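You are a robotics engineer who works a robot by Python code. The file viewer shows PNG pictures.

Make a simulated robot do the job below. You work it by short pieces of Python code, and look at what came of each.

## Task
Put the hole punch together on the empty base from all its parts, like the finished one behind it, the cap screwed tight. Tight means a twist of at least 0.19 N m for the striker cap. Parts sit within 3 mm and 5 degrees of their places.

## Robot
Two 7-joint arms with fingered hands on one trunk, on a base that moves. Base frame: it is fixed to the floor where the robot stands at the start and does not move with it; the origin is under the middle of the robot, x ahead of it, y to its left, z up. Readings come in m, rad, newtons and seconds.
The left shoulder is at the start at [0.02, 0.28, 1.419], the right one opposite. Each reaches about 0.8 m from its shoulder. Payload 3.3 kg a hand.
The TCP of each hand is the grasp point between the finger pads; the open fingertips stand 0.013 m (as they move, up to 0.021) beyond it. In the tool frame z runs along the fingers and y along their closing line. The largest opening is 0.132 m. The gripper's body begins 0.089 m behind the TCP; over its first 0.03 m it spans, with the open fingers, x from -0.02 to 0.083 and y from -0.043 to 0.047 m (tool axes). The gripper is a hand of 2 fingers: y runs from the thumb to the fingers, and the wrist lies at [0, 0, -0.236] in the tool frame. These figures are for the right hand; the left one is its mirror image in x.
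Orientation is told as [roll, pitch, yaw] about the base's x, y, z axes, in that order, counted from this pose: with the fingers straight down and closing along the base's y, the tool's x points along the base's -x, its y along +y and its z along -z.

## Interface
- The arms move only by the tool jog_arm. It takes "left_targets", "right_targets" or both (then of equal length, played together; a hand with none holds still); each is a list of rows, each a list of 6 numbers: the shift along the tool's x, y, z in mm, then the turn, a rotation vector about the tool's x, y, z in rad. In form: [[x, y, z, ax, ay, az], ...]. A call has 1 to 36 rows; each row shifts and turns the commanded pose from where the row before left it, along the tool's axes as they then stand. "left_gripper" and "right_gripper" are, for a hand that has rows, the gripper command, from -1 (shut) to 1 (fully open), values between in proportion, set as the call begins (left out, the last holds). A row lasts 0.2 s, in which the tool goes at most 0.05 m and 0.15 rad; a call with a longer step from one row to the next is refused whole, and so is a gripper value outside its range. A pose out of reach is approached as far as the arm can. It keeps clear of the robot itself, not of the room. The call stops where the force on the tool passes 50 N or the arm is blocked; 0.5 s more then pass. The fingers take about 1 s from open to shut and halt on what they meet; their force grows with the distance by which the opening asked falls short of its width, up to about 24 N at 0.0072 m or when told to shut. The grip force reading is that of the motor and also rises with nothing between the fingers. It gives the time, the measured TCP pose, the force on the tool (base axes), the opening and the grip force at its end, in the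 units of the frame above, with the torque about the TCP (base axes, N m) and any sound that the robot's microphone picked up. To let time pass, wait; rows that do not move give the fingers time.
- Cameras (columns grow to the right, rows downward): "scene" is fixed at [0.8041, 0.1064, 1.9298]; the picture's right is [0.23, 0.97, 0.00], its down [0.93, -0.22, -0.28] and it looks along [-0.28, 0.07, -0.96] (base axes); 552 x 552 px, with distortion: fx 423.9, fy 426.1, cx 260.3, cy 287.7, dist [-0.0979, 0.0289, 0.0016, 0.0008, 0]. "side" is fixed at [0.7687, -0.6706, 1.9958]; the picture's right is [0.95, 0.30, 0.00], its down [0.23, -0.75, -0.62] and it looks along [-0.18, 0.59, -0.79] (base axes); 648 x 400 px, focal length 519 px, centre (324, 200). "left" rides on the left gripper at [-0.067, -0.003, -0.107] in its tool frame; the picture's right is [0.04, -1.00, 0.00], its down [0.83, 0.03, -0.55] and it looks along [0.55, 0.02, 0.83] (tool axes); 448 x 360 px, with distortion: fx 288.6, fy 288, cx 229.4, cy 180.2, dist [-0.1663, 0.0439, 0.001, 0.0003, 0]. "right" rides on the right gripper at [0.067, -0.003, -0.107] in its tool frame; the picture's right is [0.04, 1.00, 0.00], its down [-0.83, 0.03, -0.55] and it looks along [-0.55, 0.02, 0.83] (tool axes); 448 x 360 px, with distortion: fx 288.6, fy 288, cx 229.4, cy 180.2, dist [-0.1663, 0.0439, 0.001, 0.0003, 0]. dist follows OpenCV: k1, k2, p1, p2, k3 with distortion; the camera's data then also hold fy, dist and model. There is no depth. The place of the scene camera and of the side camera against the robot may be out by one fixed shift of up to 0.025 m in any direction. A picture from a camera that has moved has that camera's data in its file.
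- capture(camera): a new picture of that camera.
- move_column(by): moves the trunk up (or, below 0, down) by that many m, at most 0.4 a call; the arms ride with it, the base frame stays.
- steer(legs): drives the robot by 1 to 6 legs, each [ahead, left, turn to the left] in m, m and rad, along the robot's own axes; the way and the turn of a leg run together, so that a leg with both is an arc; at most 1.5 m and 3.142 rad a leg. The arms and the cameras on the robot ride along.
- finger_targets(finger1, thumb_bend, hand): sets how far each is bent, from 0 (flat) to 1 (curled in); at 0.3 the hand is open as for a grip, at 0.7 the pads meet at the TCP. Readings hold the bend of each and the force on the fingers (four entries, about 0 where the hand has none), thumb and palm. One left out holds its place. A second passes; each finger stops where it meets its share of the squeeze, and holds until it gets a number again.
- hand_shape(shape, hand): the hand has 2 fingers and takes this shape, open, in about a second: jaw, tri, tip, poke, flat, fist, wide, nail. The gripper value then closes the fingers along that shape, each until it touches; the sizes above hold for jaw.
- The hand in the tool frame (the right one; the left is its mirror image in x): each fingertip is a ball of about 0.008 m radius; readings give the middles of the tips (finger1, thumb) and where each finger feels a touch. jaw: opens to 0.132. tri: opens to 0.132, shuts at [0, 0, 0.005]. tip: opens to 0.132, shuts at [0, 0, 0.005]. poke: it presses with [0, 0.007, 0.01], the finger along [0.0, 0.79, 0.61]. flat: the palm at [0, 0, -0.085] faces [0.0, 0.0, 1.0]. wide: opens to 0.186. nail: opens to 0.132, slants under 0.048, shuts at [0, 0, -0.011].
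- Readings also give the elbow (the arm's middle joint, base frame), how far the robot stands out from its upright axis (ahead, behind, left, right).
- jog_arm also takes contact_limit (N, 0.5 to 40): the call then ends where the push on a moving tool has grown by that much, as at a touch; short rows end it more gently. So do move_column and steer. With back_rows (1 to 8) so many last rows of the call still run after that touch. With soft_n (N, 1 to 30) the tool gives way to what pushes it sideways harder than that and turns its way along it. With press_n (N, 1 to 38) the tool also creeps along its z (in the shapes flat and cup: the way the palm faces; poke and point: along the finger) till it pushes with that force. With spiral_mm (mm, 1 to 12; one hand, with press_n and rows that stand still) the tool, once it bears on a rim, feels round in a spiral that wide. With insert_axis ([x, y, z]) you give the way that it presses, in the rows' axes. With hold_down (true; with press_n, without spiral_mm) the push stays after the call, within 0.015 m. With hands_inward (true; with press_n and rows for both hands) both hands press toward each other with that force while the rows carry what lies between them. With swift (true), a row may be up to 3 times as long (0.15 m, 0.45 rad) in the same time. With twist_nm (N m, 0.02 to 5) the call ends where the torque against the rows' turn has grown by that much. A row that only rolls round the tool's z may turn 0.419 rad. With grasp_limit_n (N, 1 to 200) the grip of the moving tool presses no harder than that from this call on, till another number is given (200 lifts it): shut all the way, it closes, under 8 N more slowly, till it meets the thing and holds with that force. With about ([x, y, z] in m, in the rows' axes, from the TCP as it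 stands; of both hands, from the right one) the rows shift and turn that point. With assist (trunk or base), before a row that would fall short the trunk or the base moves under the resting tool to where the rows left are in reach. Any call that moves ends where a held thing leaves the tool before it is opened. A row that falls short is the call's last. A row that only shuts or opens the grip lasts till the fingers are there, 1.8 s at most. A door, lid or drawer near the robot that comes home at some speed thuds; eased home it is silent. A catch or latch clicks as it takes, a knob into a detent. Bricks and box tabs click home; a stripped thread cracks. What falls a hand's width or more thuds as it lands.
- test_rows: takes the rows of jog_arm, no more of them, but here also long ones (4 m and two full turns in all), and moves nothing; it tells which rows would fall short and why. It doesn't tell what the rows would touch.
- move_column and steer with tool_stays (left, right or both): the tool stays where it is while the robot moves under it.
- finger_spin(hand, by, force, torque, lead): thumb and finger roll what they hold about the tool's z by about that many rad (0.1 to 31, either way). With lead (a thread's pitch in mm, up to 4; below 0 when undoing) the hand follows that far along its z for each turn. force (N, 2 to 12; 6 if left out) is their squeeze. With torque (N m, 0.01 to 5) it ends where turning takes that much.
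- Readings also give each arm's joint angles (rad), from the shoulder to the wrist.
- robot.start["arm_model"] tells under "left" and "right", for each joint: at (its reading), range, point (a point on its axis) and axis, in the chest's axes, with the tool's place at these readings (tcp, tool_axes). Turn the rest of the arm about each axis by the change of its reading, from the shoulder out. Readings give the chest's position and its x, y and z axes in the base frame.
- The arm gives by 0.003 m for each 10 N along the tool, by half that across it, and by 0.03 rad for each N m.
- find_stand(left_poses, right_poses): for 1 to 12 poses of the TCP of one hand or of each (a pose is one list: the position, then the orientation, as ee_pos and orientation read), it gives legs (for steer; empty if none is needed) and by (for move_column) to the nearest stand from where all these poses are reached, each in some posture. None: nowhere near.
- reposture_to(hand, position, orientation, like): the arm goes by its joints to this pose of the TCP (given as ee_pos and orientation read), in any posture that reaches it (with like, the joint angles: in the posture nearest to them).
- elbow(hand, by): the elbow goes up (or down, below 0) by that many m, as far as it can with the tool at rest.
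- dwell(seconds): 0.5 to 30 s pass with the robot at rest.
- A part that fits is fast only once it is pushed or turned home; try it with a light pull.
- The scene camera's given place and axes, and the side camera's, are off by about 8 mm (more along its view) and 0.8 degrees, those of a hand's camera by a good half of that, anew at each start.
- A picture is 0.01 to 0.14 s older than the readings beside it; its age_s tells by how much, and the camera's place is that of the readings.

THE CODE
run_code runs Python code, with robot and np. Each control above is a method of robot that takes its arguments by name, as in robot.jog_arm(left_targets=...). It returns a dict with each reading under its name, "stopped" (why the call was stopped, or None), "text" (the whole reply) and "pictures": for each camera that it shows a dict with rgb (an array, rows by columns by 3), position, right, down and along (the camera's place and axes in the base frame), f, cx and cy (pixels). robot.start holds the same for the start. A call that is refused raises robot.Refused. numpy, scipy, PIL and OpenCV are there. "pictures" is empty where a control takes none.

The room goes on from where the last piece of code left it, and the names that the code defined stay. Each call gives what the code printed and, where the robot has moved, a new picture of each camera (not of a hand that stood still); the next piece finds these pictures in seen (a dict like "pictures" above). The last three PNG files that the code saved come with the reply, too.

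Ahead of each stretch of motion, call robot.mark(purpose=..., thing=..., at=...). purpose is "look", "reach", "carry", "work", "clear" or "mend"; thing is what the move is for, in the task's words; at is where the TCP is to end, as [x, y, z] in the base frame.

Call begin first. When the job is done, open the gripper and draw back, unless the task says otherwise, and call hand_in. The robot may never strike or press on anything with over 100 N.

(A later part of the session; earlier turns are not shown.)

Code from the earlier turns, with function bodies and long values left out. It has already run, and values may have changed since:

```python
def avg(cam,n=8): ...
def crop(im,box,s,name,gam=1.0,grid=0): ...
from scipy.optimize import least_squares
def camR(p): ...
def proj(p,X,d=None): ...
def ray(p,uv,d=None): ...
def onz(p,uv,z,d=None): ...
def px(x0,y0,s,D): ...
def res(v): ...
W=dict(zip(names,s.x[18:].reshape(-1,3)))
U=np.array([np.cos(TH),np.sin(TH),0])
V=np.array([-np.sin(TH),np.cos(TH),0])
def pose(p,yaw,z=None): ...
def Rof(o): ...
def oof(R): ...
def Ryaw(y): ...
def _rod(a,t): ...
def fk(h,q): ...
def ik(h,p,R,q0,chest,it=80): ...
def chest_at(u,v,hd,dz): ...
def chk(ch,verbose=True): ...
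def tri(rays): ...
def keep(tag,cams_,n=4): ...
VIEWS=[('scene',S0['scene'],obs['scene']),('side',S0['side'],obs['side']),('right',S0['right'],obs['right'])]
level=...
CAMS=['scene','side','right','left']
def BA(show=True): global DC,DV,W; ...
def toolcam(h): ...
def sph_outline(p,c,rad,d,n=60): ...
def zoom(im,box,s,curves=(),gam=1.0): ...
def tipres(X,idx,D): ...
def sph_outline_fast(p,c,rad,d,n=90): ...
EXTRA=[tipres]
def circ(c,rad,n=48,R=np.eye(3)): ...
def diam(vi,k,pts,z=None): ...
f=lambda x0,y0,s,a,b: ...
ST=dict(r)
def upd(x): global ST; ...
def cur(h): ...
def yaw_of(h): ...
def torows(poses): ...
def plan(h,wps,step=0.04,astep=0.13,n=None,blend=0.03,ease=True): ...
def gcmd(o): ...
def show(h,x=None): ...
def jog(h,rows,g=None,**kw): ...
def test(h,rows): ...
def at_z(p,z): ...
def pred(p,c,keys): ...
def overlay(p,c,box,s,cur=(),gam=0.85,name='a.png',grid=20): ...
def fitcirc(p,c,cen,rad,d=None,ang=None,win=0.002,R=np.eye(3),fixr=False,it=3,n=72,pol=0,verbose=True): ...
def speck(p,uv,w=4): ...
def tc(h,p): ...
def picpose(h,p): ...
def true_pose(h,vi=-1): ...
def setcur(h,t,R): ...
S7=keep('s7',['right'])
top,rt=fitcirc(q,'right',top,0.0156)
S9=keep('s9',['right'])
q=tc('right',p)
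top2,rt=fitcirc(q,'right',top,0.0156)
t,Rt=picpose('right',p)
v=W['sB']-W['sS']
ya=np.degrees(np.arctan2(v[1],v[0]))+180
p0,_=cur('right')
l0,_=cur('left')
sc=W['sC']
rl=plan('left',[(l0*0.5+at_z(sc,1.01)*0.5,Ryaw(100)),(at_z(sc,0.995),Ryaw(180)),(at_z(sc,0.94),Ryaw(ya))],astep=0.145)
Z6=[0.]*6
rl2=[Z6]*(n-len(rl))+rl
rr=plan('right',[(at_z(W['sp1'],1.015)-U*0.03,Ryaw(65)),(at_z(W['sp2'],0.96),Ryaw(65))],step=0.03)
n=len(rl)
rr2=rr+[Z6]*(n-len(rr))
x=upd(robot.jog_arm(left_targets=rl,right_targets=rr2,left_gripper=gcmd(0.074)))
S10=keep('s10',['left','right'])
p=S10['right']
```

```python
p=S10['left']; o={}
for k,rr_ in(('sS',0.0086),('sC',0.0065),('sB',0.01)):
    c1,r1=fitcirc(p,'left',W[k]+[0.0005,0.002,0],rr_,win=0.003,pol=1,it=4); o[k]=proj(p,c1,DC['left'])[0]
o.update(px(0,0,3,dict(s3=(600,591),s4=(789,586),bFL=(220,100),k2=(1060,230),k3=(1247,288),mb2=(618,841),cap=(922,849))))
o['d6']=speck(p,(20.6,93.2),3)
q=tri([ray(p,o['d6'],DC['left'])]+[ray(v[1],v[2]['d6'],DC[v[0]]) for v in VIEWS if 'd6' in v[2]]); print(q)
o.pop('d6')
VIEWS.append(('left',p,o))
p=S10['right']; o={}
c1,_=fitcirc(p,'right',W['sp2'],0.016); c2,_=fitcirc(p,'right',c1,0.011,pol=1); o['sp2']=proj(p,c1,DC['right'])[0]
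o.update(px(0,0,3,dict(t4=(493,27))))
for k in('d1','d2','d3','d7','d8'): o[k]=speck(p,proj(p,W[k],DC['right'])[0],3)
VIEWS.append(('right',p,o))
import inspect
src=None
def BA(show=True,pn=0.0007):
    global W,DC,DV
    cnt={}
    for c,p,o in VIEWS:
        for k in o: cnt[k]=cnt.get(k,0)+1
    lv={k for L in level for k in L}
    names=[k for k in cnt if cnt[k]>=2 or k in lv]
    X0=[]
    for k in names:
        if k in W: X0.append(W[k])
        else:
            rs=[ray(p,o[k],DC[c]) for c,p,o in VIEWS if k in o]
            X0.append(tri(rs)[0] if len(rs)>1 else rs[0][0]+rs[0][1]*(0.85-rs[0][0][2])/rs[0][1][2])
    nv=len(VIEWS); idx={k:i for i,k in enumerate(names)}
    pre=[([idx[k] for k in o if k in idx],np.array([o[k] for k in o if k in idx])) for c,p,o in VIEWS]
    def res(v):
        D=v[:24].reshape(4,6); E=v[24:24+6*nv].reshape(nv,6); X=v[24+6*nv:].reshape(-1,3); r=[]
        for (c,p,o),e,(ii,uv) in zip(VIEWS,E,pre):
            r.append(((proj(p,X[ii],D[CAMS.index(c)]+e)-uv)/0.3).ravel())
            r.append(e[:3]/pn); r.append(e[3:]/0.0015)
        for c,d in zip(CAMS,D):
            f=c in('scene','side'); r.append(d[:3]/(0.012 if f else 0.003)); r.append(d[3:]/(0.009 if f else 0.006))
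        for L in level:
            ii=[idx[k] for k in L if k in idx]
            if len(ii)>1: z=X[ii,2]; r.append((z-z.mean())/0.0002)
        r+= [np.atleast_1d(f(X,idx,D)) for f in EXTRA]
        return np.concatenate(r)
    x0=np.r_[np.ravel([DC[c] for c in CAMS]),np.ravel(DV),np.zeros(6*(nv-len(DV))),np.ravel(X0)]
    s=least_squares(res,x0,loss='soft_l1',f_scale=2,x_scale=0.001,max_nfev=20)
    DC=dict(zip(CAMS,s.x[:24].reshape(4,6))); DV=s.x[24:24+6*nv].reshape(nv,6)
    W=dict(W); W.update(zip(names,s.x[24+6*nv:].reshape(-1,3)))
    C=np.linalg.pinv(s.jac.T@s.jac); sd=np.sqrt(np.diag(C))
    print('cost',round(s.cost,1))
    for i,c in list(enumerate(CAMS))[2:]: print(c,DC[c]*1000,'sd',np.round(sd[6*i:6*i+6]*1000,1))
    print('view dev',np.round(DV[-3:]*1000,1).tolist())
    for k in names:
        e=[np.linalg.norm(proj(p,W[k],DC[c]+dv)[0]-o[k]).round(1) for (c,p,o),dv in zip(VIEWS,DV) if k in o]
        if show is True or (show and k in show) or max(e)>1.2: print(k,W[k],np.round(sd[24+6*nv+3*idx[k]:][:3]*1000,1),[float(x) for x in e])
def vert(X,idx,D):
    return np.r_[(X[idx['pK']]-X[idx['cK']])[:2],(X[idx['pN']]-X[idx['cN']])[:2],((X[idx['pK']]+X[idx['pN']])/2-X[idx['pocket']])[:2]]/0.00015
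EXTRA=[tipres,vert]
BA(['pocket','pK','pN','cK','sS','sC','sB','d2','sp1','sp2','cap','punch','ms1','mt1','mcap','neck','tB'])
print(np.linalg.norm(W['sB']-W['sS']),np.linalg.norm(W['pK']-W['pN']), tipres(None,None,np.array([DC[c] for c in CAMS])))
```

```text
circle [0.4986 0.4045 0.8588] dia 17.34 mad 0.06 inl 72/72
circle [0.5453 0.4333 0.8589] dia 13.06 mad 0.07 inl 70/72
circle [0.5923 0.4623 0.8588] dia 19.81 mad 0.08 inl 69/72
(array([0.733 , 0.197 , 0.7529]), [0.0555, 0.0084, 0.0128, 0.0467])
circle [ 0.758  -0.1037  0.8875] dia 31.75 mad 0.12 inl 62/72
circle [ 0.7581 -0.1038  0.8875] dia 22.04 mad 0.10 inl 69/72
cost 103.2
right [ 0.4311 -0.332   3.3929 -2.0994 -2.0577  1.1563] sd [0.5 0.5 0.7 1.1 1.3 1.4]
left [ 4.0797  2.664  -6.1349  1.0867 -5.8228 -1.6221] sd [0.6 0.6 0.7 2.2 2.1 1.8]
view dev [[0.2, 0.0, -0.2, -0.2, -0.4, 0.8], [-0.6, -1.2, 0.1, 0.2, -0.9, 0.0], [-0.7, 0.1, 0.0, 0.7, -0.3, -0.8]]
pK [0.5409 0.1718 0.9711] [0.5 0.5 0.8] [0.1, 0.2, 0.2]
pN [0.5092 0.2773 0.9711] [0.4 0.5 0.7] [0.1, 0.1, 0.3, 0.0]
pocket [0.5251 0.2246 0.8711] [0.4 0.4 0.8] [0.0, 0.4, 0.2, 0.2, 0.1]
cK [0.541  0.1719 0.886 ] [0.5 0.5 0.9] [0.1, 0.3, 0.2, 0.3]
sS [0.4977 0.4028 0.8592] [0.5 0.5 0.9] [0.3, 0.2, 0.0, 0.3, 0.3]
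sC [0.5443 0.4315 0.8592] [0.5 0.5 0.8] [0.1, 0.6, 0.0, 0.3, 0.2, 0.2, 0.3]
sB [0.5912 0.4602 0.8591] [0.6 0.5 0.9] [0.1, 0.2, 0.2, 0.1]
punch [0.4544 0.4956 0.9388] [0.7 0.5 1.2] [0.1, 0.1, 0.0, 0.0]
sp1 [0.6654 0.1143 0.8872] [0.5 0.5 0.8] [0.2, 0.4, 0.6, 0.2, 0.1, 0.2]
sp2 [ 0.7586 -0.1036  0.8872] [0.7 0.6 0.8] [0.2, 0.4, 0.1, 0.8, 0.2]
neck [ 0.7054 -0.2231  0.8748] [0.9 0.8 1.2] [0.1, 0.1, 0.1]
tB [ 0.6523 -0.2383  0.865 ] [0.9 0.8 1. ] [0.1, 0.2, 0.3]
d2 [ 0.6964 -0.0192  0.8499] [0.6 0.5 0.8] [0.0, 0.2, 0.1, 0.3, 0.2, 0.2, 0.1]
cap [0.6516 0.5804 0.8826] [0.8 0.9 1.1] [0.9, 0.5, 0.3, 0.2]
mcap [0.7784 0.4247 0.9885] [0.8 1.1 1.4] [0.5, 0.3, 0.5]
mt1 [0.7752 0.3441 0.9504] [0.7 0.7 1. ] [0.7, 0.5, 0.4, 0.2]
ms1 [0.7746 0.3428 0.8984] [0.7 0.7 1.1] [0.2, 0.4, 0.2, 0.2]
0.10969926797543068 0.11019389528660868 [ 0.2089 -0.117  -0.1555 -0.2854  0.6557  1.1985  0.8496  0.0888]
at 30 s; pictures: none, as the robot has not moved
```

```python
def seg(a,b,n=25): return np.linspace(a,b,n)
p=S7['right']
cu=[]
for z,col in((0.8592,(255,0,0)),(0.85,(0,255,0))):
    cu+=[(proj(p,seg(at_z(W['s3'],z),at_z(W['s2'],z)),DC['right']),col),(proj(p,seg(at_z(W['s3'],z),at_z(W['s4'],z)),DC['right']),col)]
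overlay(p,'right',(215,280,335,360),10,cu,0.7,'a.png')
p=S10['left']; d=DC['left']+DV[-2]
mc=(W['mK']+W['mN'])/2; cu=[]
for z,col in((0.898,(255,0,0)),(0.886,(0,255,0))):
    cu+=[(proj(p,seg(at_z(mc-U*0.027-V*0.078,z),at_z(mc-U*0.027+V*0.078,z)),d),col)]
cu+=[(proj(p,circ(at_z(mc,0.871),0.0156),d),(255,255,0))]
overlay(p,'left',(90,240,230,360),9,cu,0.55,'b.png')
```

```text
at 30 s; pictures: a.png, b.png
```

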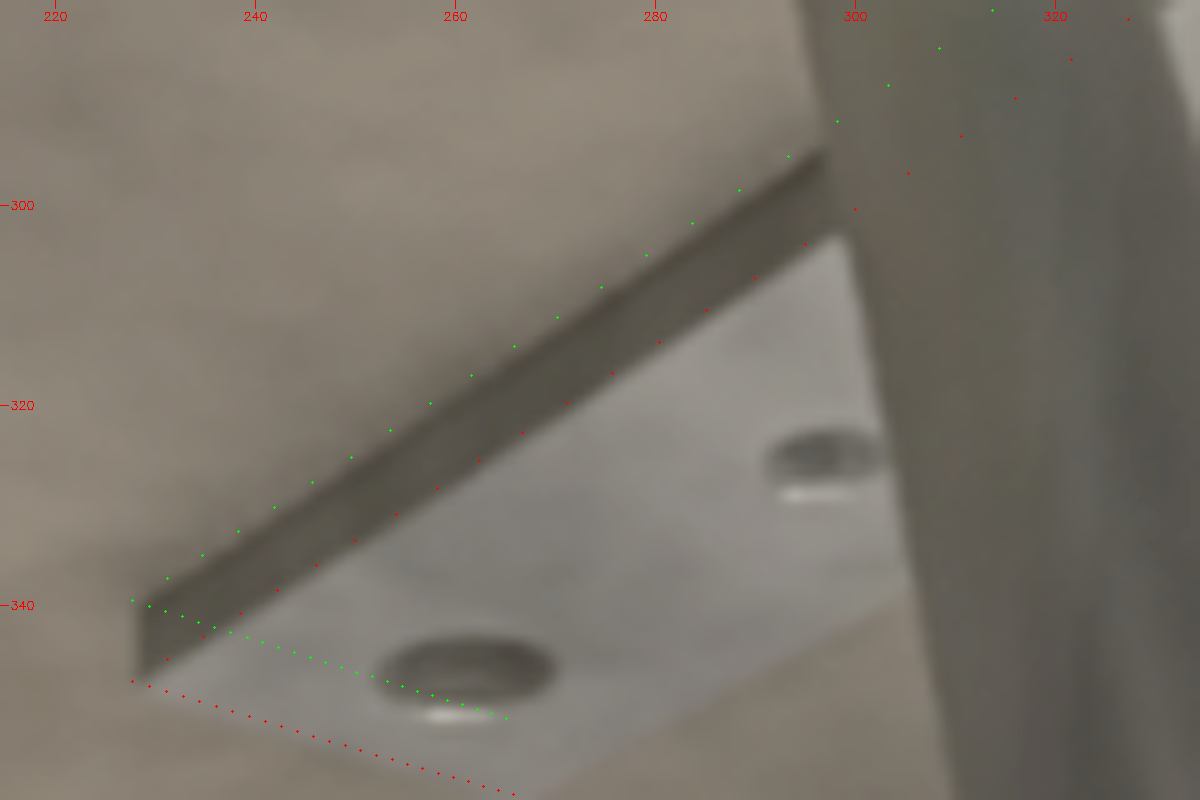

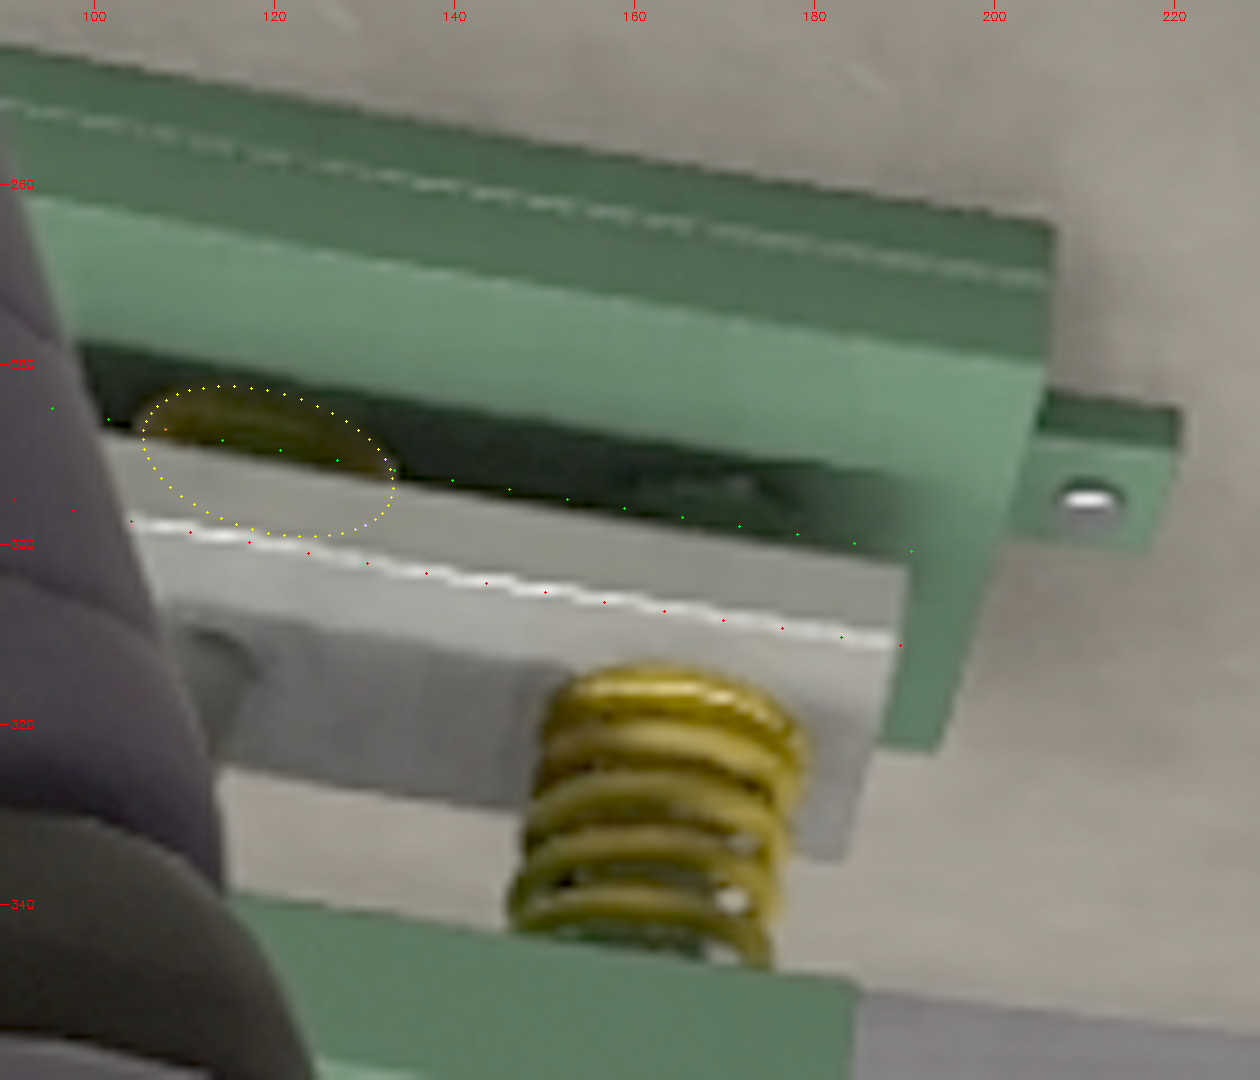

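```python
v=W['sB']-W['sS']; ya=np.degrees(np.arctan2(v[1],v[0]))+180; sc=(W['sB']+W['sS']+W['sC'])/3-v/np.linalg.norm(v)*0.0005
t,Rt=true_pose('left',-2); print(t,cur('left')[0],np.degrees(oof(Rt)),ya); setcur('left',t,Rt)
jog('left',plan('left',[(at_z(sc,0.90),Ryaw(ya)),(at_z(sc,0.870),Ryaw(ya))],step=0.02))
S11=keep('s11',['left']); p=S11['left']; q=tc('left',p); t,Rt=picpose('left',p)
H={}
for k,rr_ in(('sS',0.0086),('sC',0.0065),('sB',0.01)):
    H[k],_=fitcirc(q,'left',Rt.T@(W[k]-t),rr_,win=0.003,pol=1,it=4)
```

```text
[0.5454 0.4315 0.9404] [0.5446 0.4294 0.9406] [  -0.0505    0.3726 -148.4304] 211.54308196034438
left stopped: None t 31.2 pos [0.5437 0.4293 0.8713] ori [  -0.06   -0.34 -148.45] F [0.5, -0.1, 0.2] M [0.0, 0.0, 0.0] open 0.075 grip 0.1 tips [[-0.0003, 0.0441, 0.0063], [0.0009, -0.0459, 0.0054]] ff [0.0, 0.1, 0.0, 0.0, 0.0, 0.0] q [1.696, 0.272, -2.011, 1.785, -1.147, 0.021, 1.751]
    ["left joints allow a turn about the tool's z of: [4.887, -1.222]"]
circle [-0.0543 -0.0004  0.0127] dia 17.38 mad 0.04 inl 72/72
circle [ 0.0008 -0.0004  0.0124] dia 13.13 mad 0.06 inl 69/72
circle [ 0.0559 -0.0004  0.0122] dia 19.94 mad 0.08 inl 72/72
at 31 s; pictures: scene, left, side
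```

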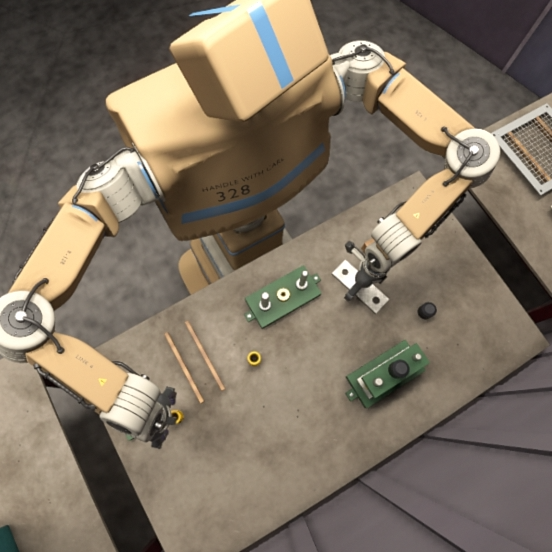

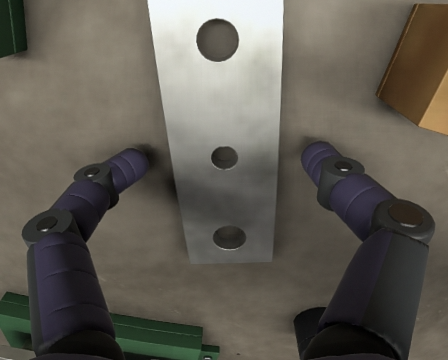

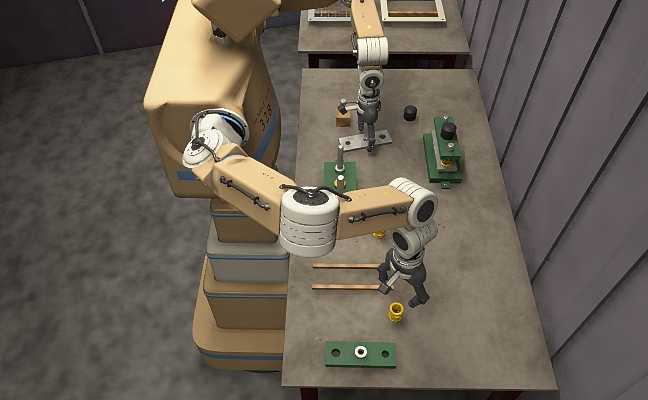

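```python
jog('left',[[0.3,0,2,0,0,0]]+[[0,0,2,0,0,0]]*5,contact_limit=2.5)
jog('left',[Z6]*8,-1,press_n=3,grasp_limit_n=200)
S12=keep('s12',['left']); p=S12['left']; q=tc('left',p); t,Rt=picpose('left',p)
for k,rr_ in(('sS',0.0086),('sC',0.0065),('sB',0.01)):
    H[k],_=fitcirc(q,'left',Rt.T@(W[k]-t),rr_,win=0.003,pol=1,it=4)
overlay(q,'left',(100,100,350,230),5,[],0.7)
```

```text
left stopped: stopped in row 5 (left hand): the force on the tool changed by as much as was asked; the commanded pose now lies on the row's line, as far along as the tool got t 32.7 pos [0.5423 0.4299 0.8637] ori [   0.06   -0.23 -148.4 ] F [-0.3, -0.1, 0.8] M [-0.04, 0.0, -0.01] open 0.075 grip 0.0 tips [[0.0005, 0.0441, 0.004], [0.0009, -0.0459, 0.0054]] ff [0.6, 0.0, 0.0, 0.0, 0.0, 0.0] q [1.681, 0.272, -2.016, 1.782, -1.14, 0.003, 1.747]
    ["left joints allow a turn about the tool's z of: [4.887, -1.222]", "stopped in row 5 (left hand): the force on the tool changed by as much as was asked; the commanded pose now lies on the row's line, as far along as the tool got"]
left stopped: None t 36.1 pos [0.5428 0.4294 0.8638] ori [   0.06   -0.23 -148.4 ] F [0.1, 1.4, 3.6] M [-0.06, -0.04, -0.02] open 0.0478 grip 23.8 tips [[0.0005, 0.0324, 0.0043], [-0.0001, -0.0318, 0.0037]] ff [25.5, 0.0, 0.0, 0.1, 23.9, 0.0] q [1.679, 0.274, -2.016, 1.777, -1.14, 0.003, 1.742]
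    ["left joints allow a turn about the tool's z of: [4.887, -1.396]"]
circle [-0.0541  0.0005  0.0059] dia 17.40 mad 0.04 inl 72/72
circle [0.001  0.0005 0.0057] dia 13.09 mad 0.06 inl 69/72
circle [0.0562 0.0006 0.0055] dia 19.99 mad 0.07 inl 66/72
at 36 s; pictures: scene, left, side, a.png
```

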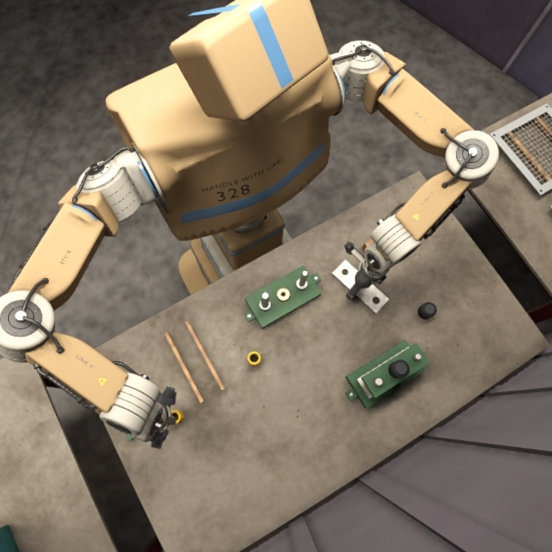

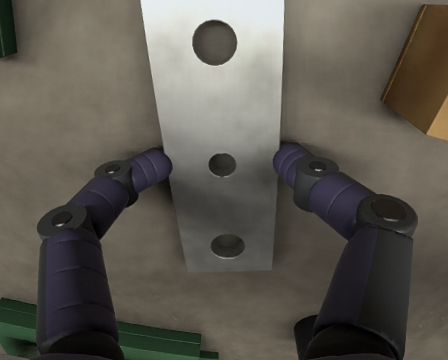

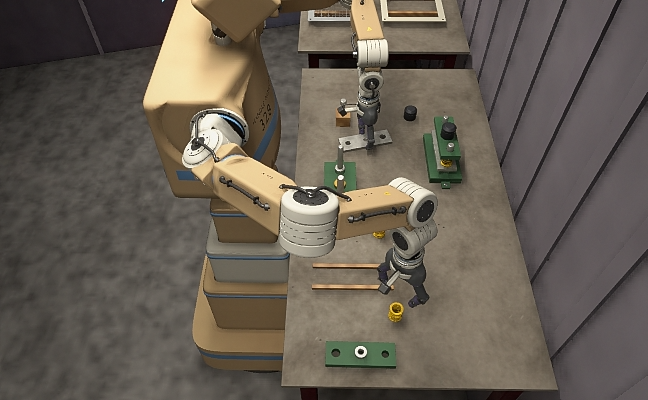

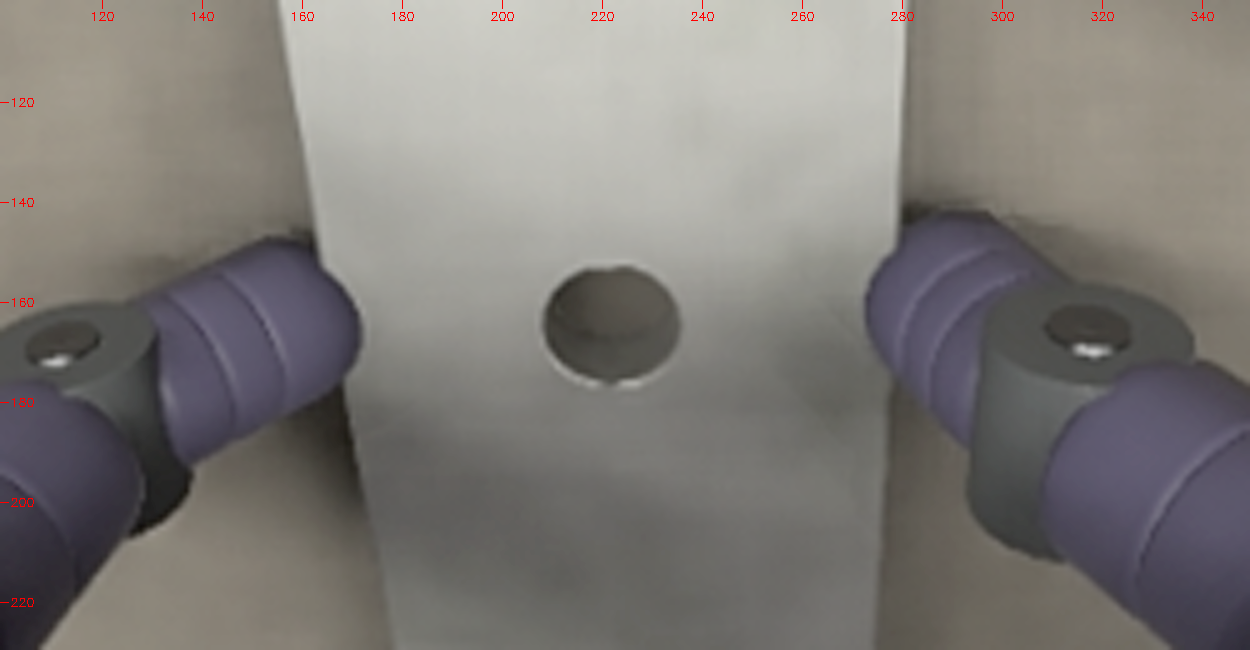

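```python
def platepose(h,p,H0,rads,L=0.110,verbose=True):
    """pose of a held plate in the tool frame from its holes"""
    q=tc(h,p); uv=[]
    for k in H0:
        c1,r1=fitcirc(q,h,H0[k],rads[k],win=0.003,pol=1,it=4,verbose=False)
        uv.append(proj(q,c1,DC[h])[0]); 
        o,v=ray(q,uv[-1],DC[h]); dist=np.linalg.norm(c1-o)*rads[k]/r1
        if verbose: print(k,c1,'dia %.2f'%(2000*r1),'by size',o+v*dist)
    return uv
RS={'sS':0.00869,'sC':0.00655,'sB':0.00998}
robot.mark(purpose='carry',thing='steel plate',at=[0.525,0.2246,0.902])
jog('left',[[0,0,-4,0,0,0],[0,0,-8,0,0,0],[0,0,-8,0,0,0],Z6,Z6])
S13=keep('s13',['left']); p=S13['left']
print(platepose('left',S12['left'],H,RS)); print(platepose('left',p,H,RS))
overlay(p,'left',(100,100,350,230),5,[],0.7)
```

```text
left stopped: stopped in row 4 (left hand): the held thing left the tool; the commanded pose is now the measured one t 37.3 pos [0.5419 0.4314 0.881 ] ori [  -0.06   -0.23 -148.4 ] F [0.2, 0.2, 0.0] M [0.02, 0.01, 0.03] open 0.0053 grip 0.1 tips [[-0.0001, 0.0102, 0.0055], [0.0001, -0.0132, 0.0047]] ff [0.0, 0.0, 0.0, 0.1, 0.1, 0.0] q [1.712, 0.284, -1.991, 1.806, -1.168, 0.03, 1.759]
    ["left joints allow a turn about the tool's z of: [4.887, -1.222]", 'stopped in row 4 (left hand): the held thing left the tool; the commanded pose is now the measured one']
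sS [-0.0541  0.0005  0.0059] dia 17.40 by size [-0.0541  0.0005  0.0057]
sC [0.001  0.0005 0.0057] dia 13.09 by size [0.001  0.0005 0.0058]
sB [0.0562 0.0006 0.0055] dia 19.99 by size [0.056  0.0005 0.0053]
[array([214.1368,  42.7059]), array([221.8887, 164.5294]), array([227.3575, 245.8677])]
sS [-0.0526  0.0001  0.0059] dia 12.27 by size [-0.046   0.003   0.0555]
sC [0.0008 0.0004 0.0057] dia 11.96 by size [0.0074 0.001  0.017 ]
sB [ 0.0549 -0.0012  0.0055] dia 23.12 by size [ 0.038  -0.002  -0.0108]
[array([215.3385,  46.5359]), array([222.2396, 164.2587]), array([230.2367, 244.2322])]
at 37 s; pictures: scene, left, side, a.png
```

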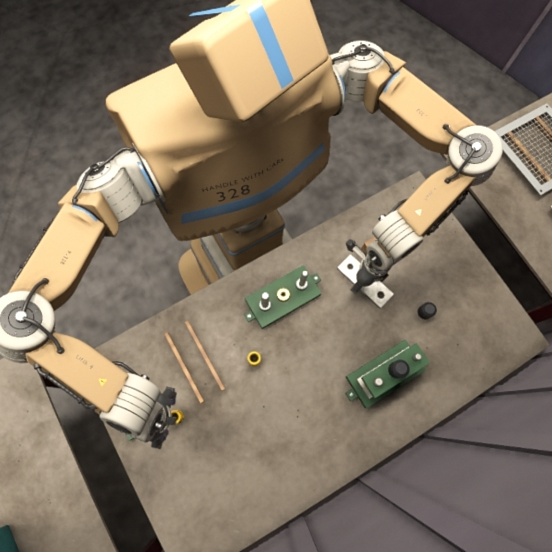

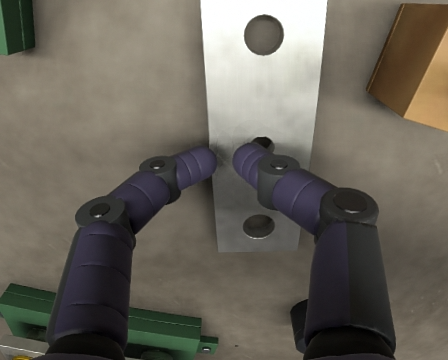

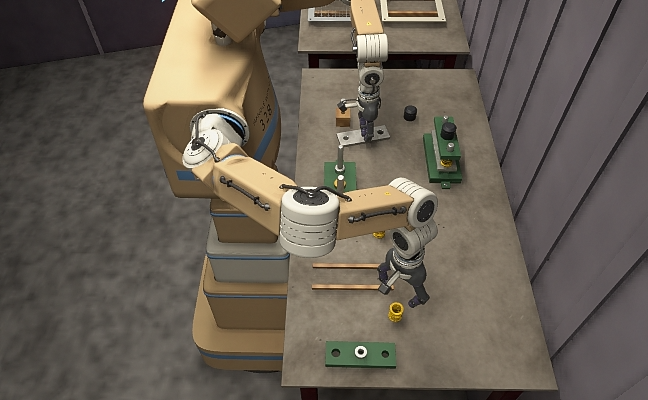

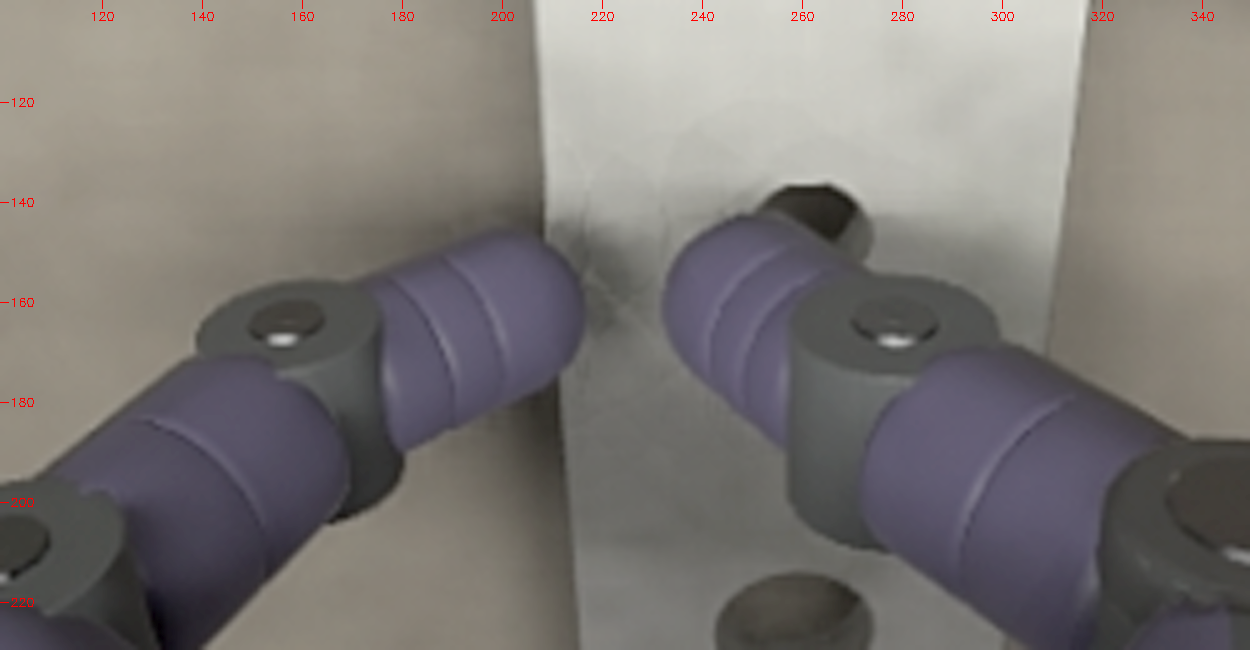

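```python
p=S13['left']; q=tc('left',p); t,Rt=picpose('left',p)
zt=0.8592
G={}
for k,uv in(('sS',(264,35)),('sB',(259,226))):
    c0=onz(p,uv,zt,DC['left']); G[k],_=fitcirc(p,'left',c0,RS[k],win=0.003,pol=1,it=4)
v=G['sB']-G['sS']; ya=np.degrees(np.arctan2(v[1],v[0]))+180; sc=(G['sB']+G['sS'])/2-v/np.linalg.norm(v)*0.0005
print(np.linalg.norm(v),ya,sc,t)
Rg=Ryaw(ya)
for k in('k1','k2','k3','punch'): print(k,Rg.T@(W[k]-at_z(sc,0.8635)))
```

```text
circle [0.486  0.4213 0.8592] dia 17.25 mad 0.04 inl 72/72
circle [0.58   0.4776 0.8592] dia 19.76 mad 0.09 inl 72/72
0.1095524505946648 210.8844716822763 [0.5325 0.4492 0.8592] [0.5432 0.433  0.8796]
k1 [-0.07   -0.0643 -0.0257]
k2 [-0.0276 -0.0529 -0.0257]
k3 [-0.0168 -0.0954 -0.0257]
punch [-0.0432 -0.0799 -0.0753]
at 37 s; pictures: none, as the robot has not moved
```

```python
robot.mark(purpose='mend',thing='steel plate',at=[float(sc[0]),float(sc[1]),0.862])
jog('left',plan('left',[(at_z(sc,0.903),Rg)],step=0.012))
x=upd(robot.hand_shape(shape='nail',hand='left')); show('left',x)
jog('left',[[0,0,2,0,0,0]]*5,gcmd(0.062))
S14=keep('s14',['left','side'])
overlay(S14['left'],'left',(0,90,448,300),3,[],0.6)
overlay(S14['side'],'side',(320,70,420,170),10,[],0.6,'b.png')
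```

```text
left stopped: None t 38.5 pos [0.5325 0.4472 0.9019] ori [   0.     -0.11 -148.91] F [0.2, -0.1, -0.8] M [-0.02, 0.01, 0.02] open 0.0 grip 24.3 tips [[-0.0001, 0.0046, 0.0042], [-0.0007, -0.005, 0.004]] ff [0.0, 0.0, 0.0, 0.1, 0.0, 0.1] q [1.766, 0.361, -1.97, 1.895, -1.199, 0.054, 1.759]
    ["left joints allow a turn about the tool's z of: [4.887, -1.222]"]
left stopped: None t 39.4 pos [0.5324 0.447  0.9017] ori [  -0.11   -0.23 -148.91] F [-0.3, 1.0, -0.7] M [-0.02, -0.02, 0.02] open 0.123 grip 0.1 tips [[0.0, 0.0661, 0.0089], [-0.0007, -0.071, 0.006]] ff [0.0, 0.1, 0.0, 0.0, 0.0, 0.0] q [1.766, 0.361, -1.97, 1.894, -1.199, 0.056, 1.759]
left stopped: None t 40.9 pos [0.5336 0.4479 0.8919] ori [  -0.11   -0.23 -148.91] F [-0.3, 0.4, -0.4] M [0.0, 0.01, 0.04] open 0.065 grip 3.8 tips [[-0.0005, 0.0373, -0.0021], [0.0, -0.0413, 0.002]] ff [0.1, 0.0, 0.0, 0.0, 0.1, 0.0] q [1.742, 0.358, -1.983, 1.876, -1.187, 0.035, 1.744]
    ["left joints allow a turn about the tool's z of: [4.887, -1.222]"]
at 41 s; pictures: scene, left, side, a.png, b.png
```

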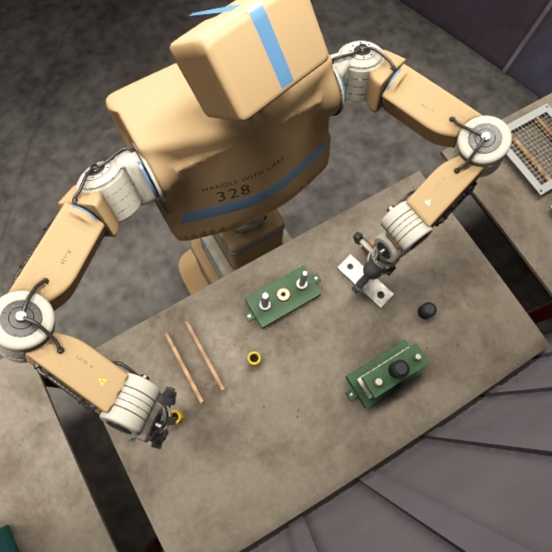

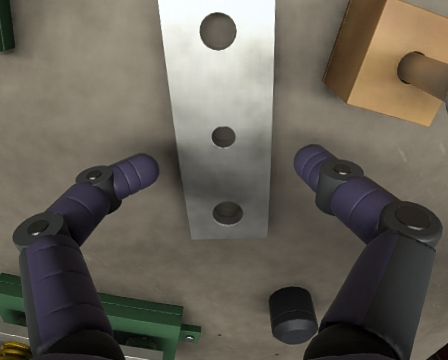

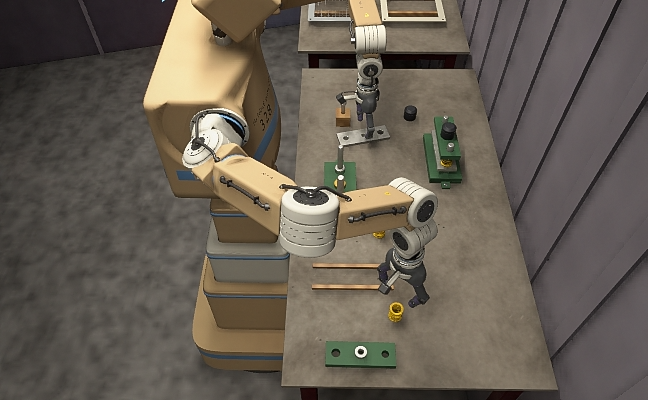

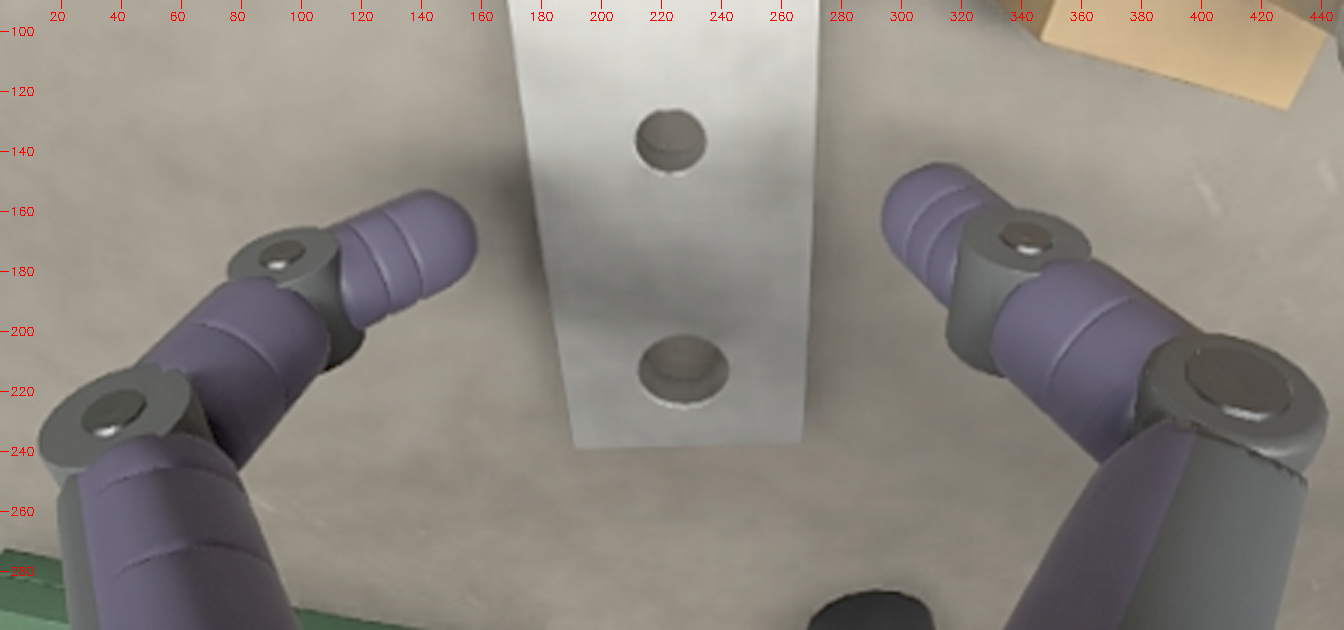

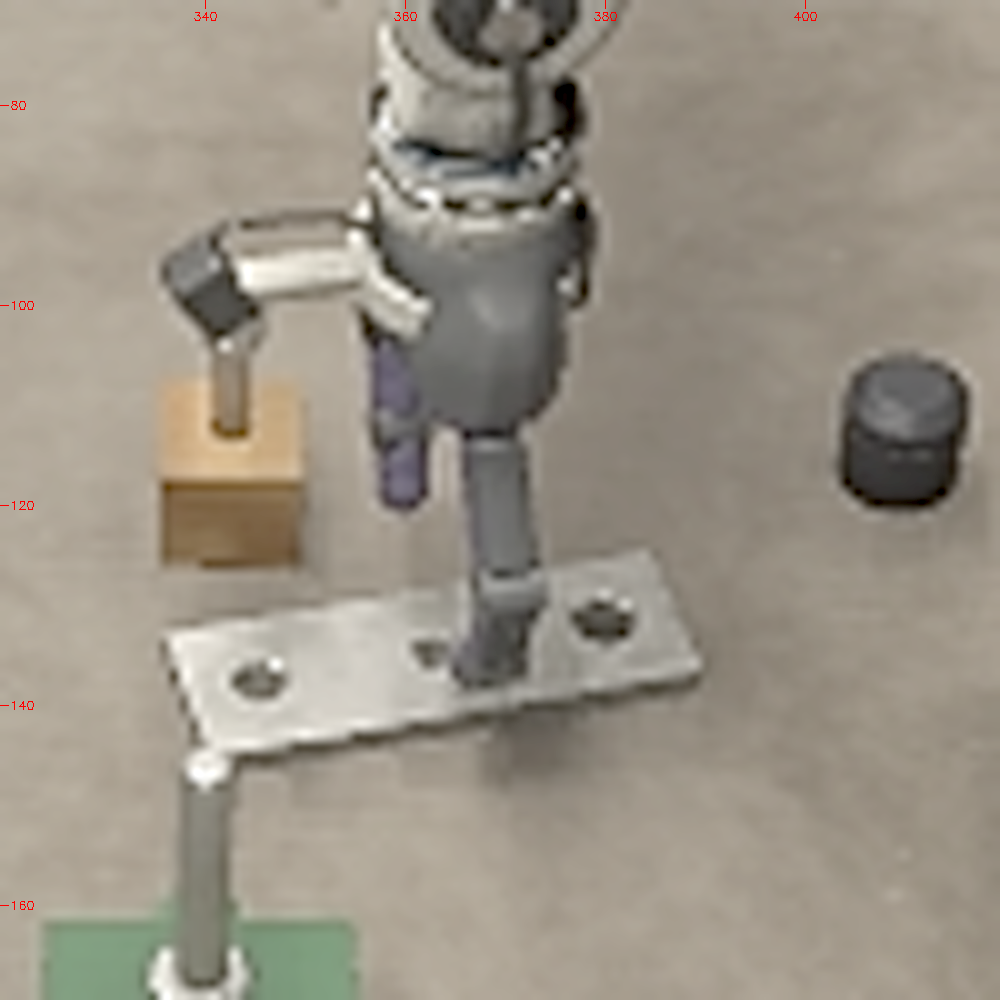

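```python
p=S14['left']; q=tc('left',p); t,Rt=picpose('left',p)
for k in G: H[k],_=fitcirc(q,'left',Rt.T@(G[k]-t),RS[k],win=0.003,pol=1,it=4)
m=(H['sS']+H['sB'])/2*1000; print(m)
jog('left',[[(m[0]-0.4)/2,(m[1]+1)/2,10,0,0,0],[(m[0]-0.4)/2,(m[1]+1)/2,9,0,0,0]])
S15=keep('s15',['left']); p=S15['left']; q=tc('left',p); t,Rt=picpose('left',p)
for k in G: H[k],_=fitcirc(q,'left',Rt.T@(G[k]-t),RS[k],win=0.003,pol=1,it=4)
tips=np.array(ST['left_fingertips'])
overlay(q,'left',(60,110,400,230),4,[sph_outline(q,t_,0.0082,DC['left']) for t_ in tips],0.6)
```

```text
circle [-0.0561  0.0003  0.0332] dia 17.32 mad 0.06 inl 72/72
circle [0.0539 0.0007 0.0327] dia 19.86 mad 0.06 inl 68/72
[-1.0871  0.4894 32.9492]
left stopped: None t 41.8 pos [0.5316 0.4459 0.8721] ori [   0.11   -0.11 -148.91] F [0.5, -0.7, 0.3] M [0.03, -0.03, 0.02] open 0.0628 grip 0.1 tips [[0.0003, 0.0381, -0.0014], [-0.0005, -0.0393, -0.0018]] ff [0.1, 0.1, 0.0, 0.0, 0.1, 0.0] q [1.693, 0.347, -2.0, 1.854, -1.164, -0.012, 1.733]
    ["left joints allow a turn about the tool's z of: [4.887, -1.222]"]
circle [-0.0541 -0.0011  0.0135] dia 17.32 mad 0.04 inl 72/72
circle [ 0.0559 -0.0006  0.0133] dia 19.84 mad 0.10 inl 63/72
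at 42 s; pictures: scene, left, side, a.png
```

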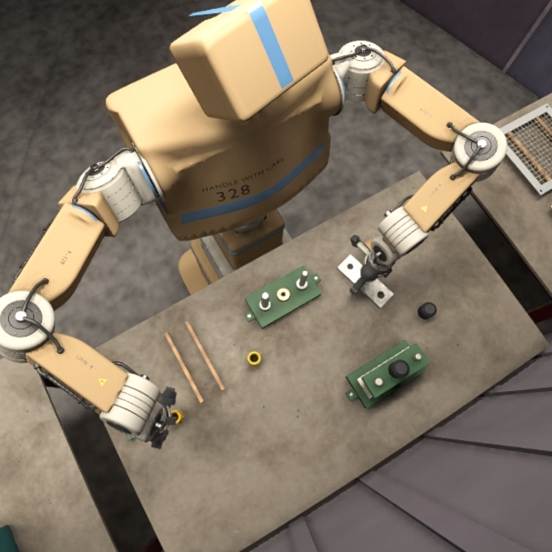

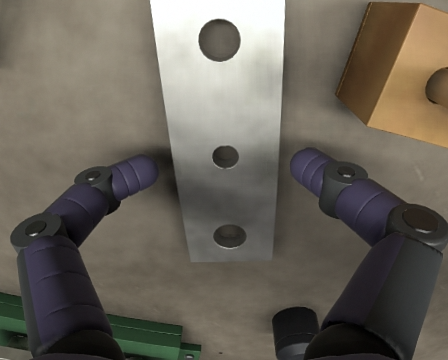

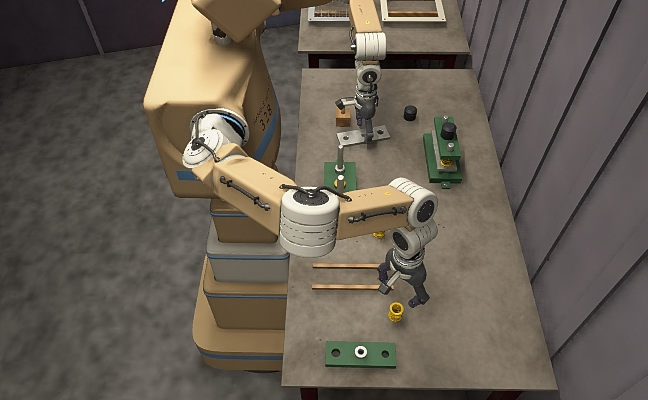

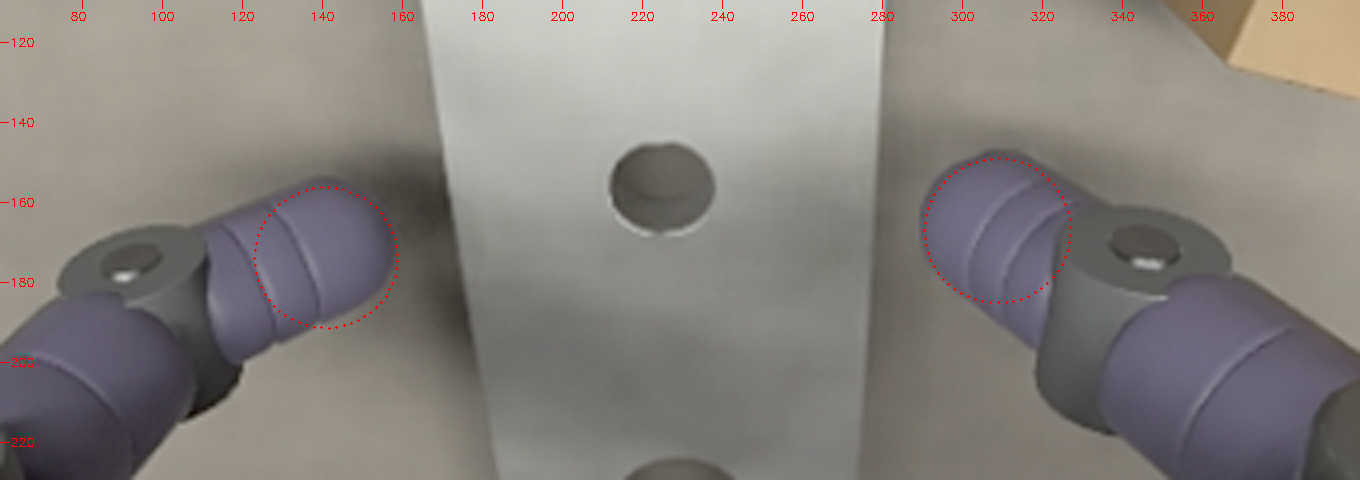

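```python
def hol(tag):
    global H
    p=keep(tag,['left'])['left']; q=tc('left',p); t,Rt=picpose('left',p); out={}
    for k in G:
        c0=Rt.T@(G[k]-t); c1,r1=fitcirc(q,'left',c0,RS[k],win=0.003,pol=1,it=4,verbose=False); out[k]=c1
    print('pic tcp',t,'holes',out,'L',np.linalg.norm(out['sB']-out['sS']))
    H.update(out); return q
jog('left',[[0.1,0,2,0,0,0]]*5,gcmd(0.056))
jog('left',[[0,0,2,0,0,0]]*8,contact_limit=2.5)
q=hol('s16')
tips=np.array(ST['left_fingertips'])
overlay(q,'left',(60,110,400,230),4,[sph_outline(q,t_,0.0082,DC['left']) for t_ in tips],0.6)
```

```text
left stopped: None t 43.2 pos [0.5331 0.4464 0.8629] ori [   0.23    0.17 -148.97] F [-0.2, -0.6, -0.2] M [0.0, 0.01, 0.0] open 0.0548 grip 0.1 tips [[0.0005, 0.0368, -0.005], [-0.0002, -0.0356, -0.0061]] ff [0.1, 0.1, 0.0, 0.1, 0.0, 0.1] q [1.67, 0.344, -2.009, 1.834, -1.15, -0.033, 1.716]
    ["left joints allow a turn about the tool's z of: [4.887, -1.396]"]
left stopped: stopped in row 7 (left hand): the force on the tool changed by as much as was asked; the commanded pose now lies on the row's line, as far along as the tool got t 45.0 pos [0.5327 0.4461 0.8545] ori [   0.23    0.17 -148.97] F [0.8, 0.2, 0.6] M [0.05, 0.01, 0.01] open 0.0557 grip 0.1 tips [[0.0003, 0.0359, -0.0062], [-0.0002, -0.0356, -0.0061]] ff [0.1, 0.0, 0.0, 0.1, 1.5, 0.0] q [1.646, 0.339, -2.018, 1.817, -1.14, -0.051, 1.703]
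    ["left joints allow a turn about the tool's z of: [4.887, -1.396]", "stopped in row 7 (left hand): the force on the tool changed by as much as was asked; the commanded pose now lies on the row's line, as far along as the tool got"]
pic tcp [0.5352 0.4483 0.8546] holes {'sS': array([-0.055 , -0.0012, -0.0047]), 'sB': array([ 0.0556, -0.0007, -0.0045])} L 0.11062287867418318
at 45 s; pictures: scene, left, side, a.png
```

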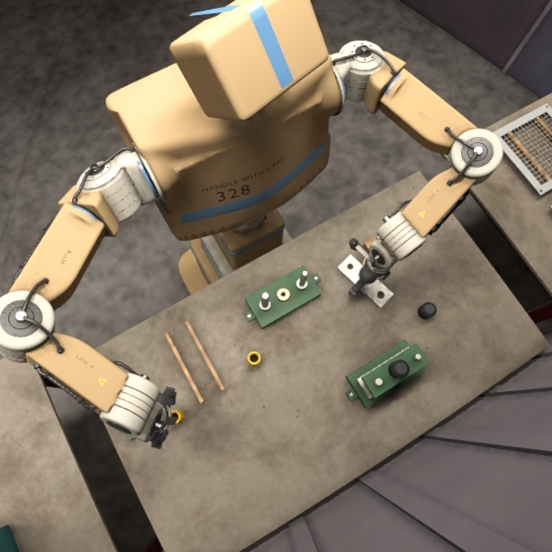

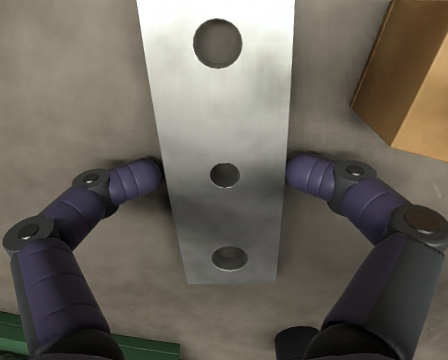

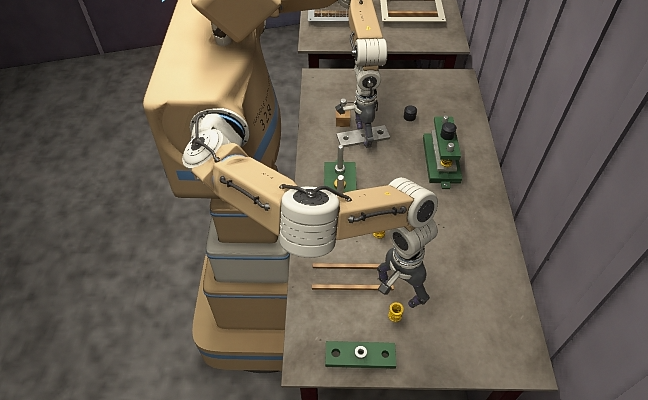

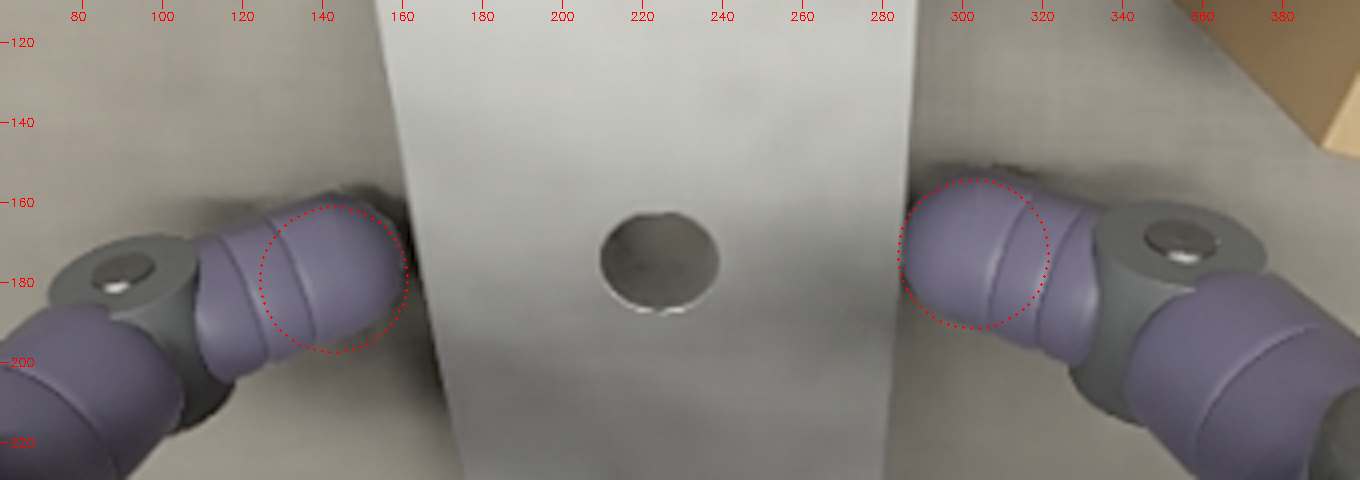

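```python
jog('left',[Z6]*8,press_n=16,hold_down=True)
q=hol('s17')
tips=np.array(ST['left_fingertips']); print('ball z',ST['left_ee_pos'][2]-tips[:,2], ST['left_bend'])
overlay(q,'left',(60,110,400,230),4,[sph_outline(q,t_,0.0082,DC['left']) for t_ in tips],0.6)
```

```text
left stopped: None t 47.0 pos [0.5331 0.4457 0.8542] ori [  -0.29    0.11 -148.97] F [-3.6, 0.4, 16.2] M [0.11, 0.06, -0.05] open 0.0557 grip 0.0 tips [[0.0003, 0.0359, -0.0062], [0.0, -0.0369, -0.0057]] ff [7.0, 0.0, 0.1, 0.0, 10.2, 0.0] q [1.644, 0.33, -2.018, 1.801, -1.143, -0.045, 1.698]
    ["left joints allow a turn about the tool's z of: [4.887, -1.396]"]
pic tcp [0.5342 0.4483 0.8544] holes {'sS': array([-0.0551, -0.0018, -0.005 ]), 'sB': array([ 0.0557, -0.0013, -0.0046])} L 0.11075079544364444
ball z [0.8604 0.8599] [0.55, 0.4]
at 47 s; pictures: scene, side, a.png
```

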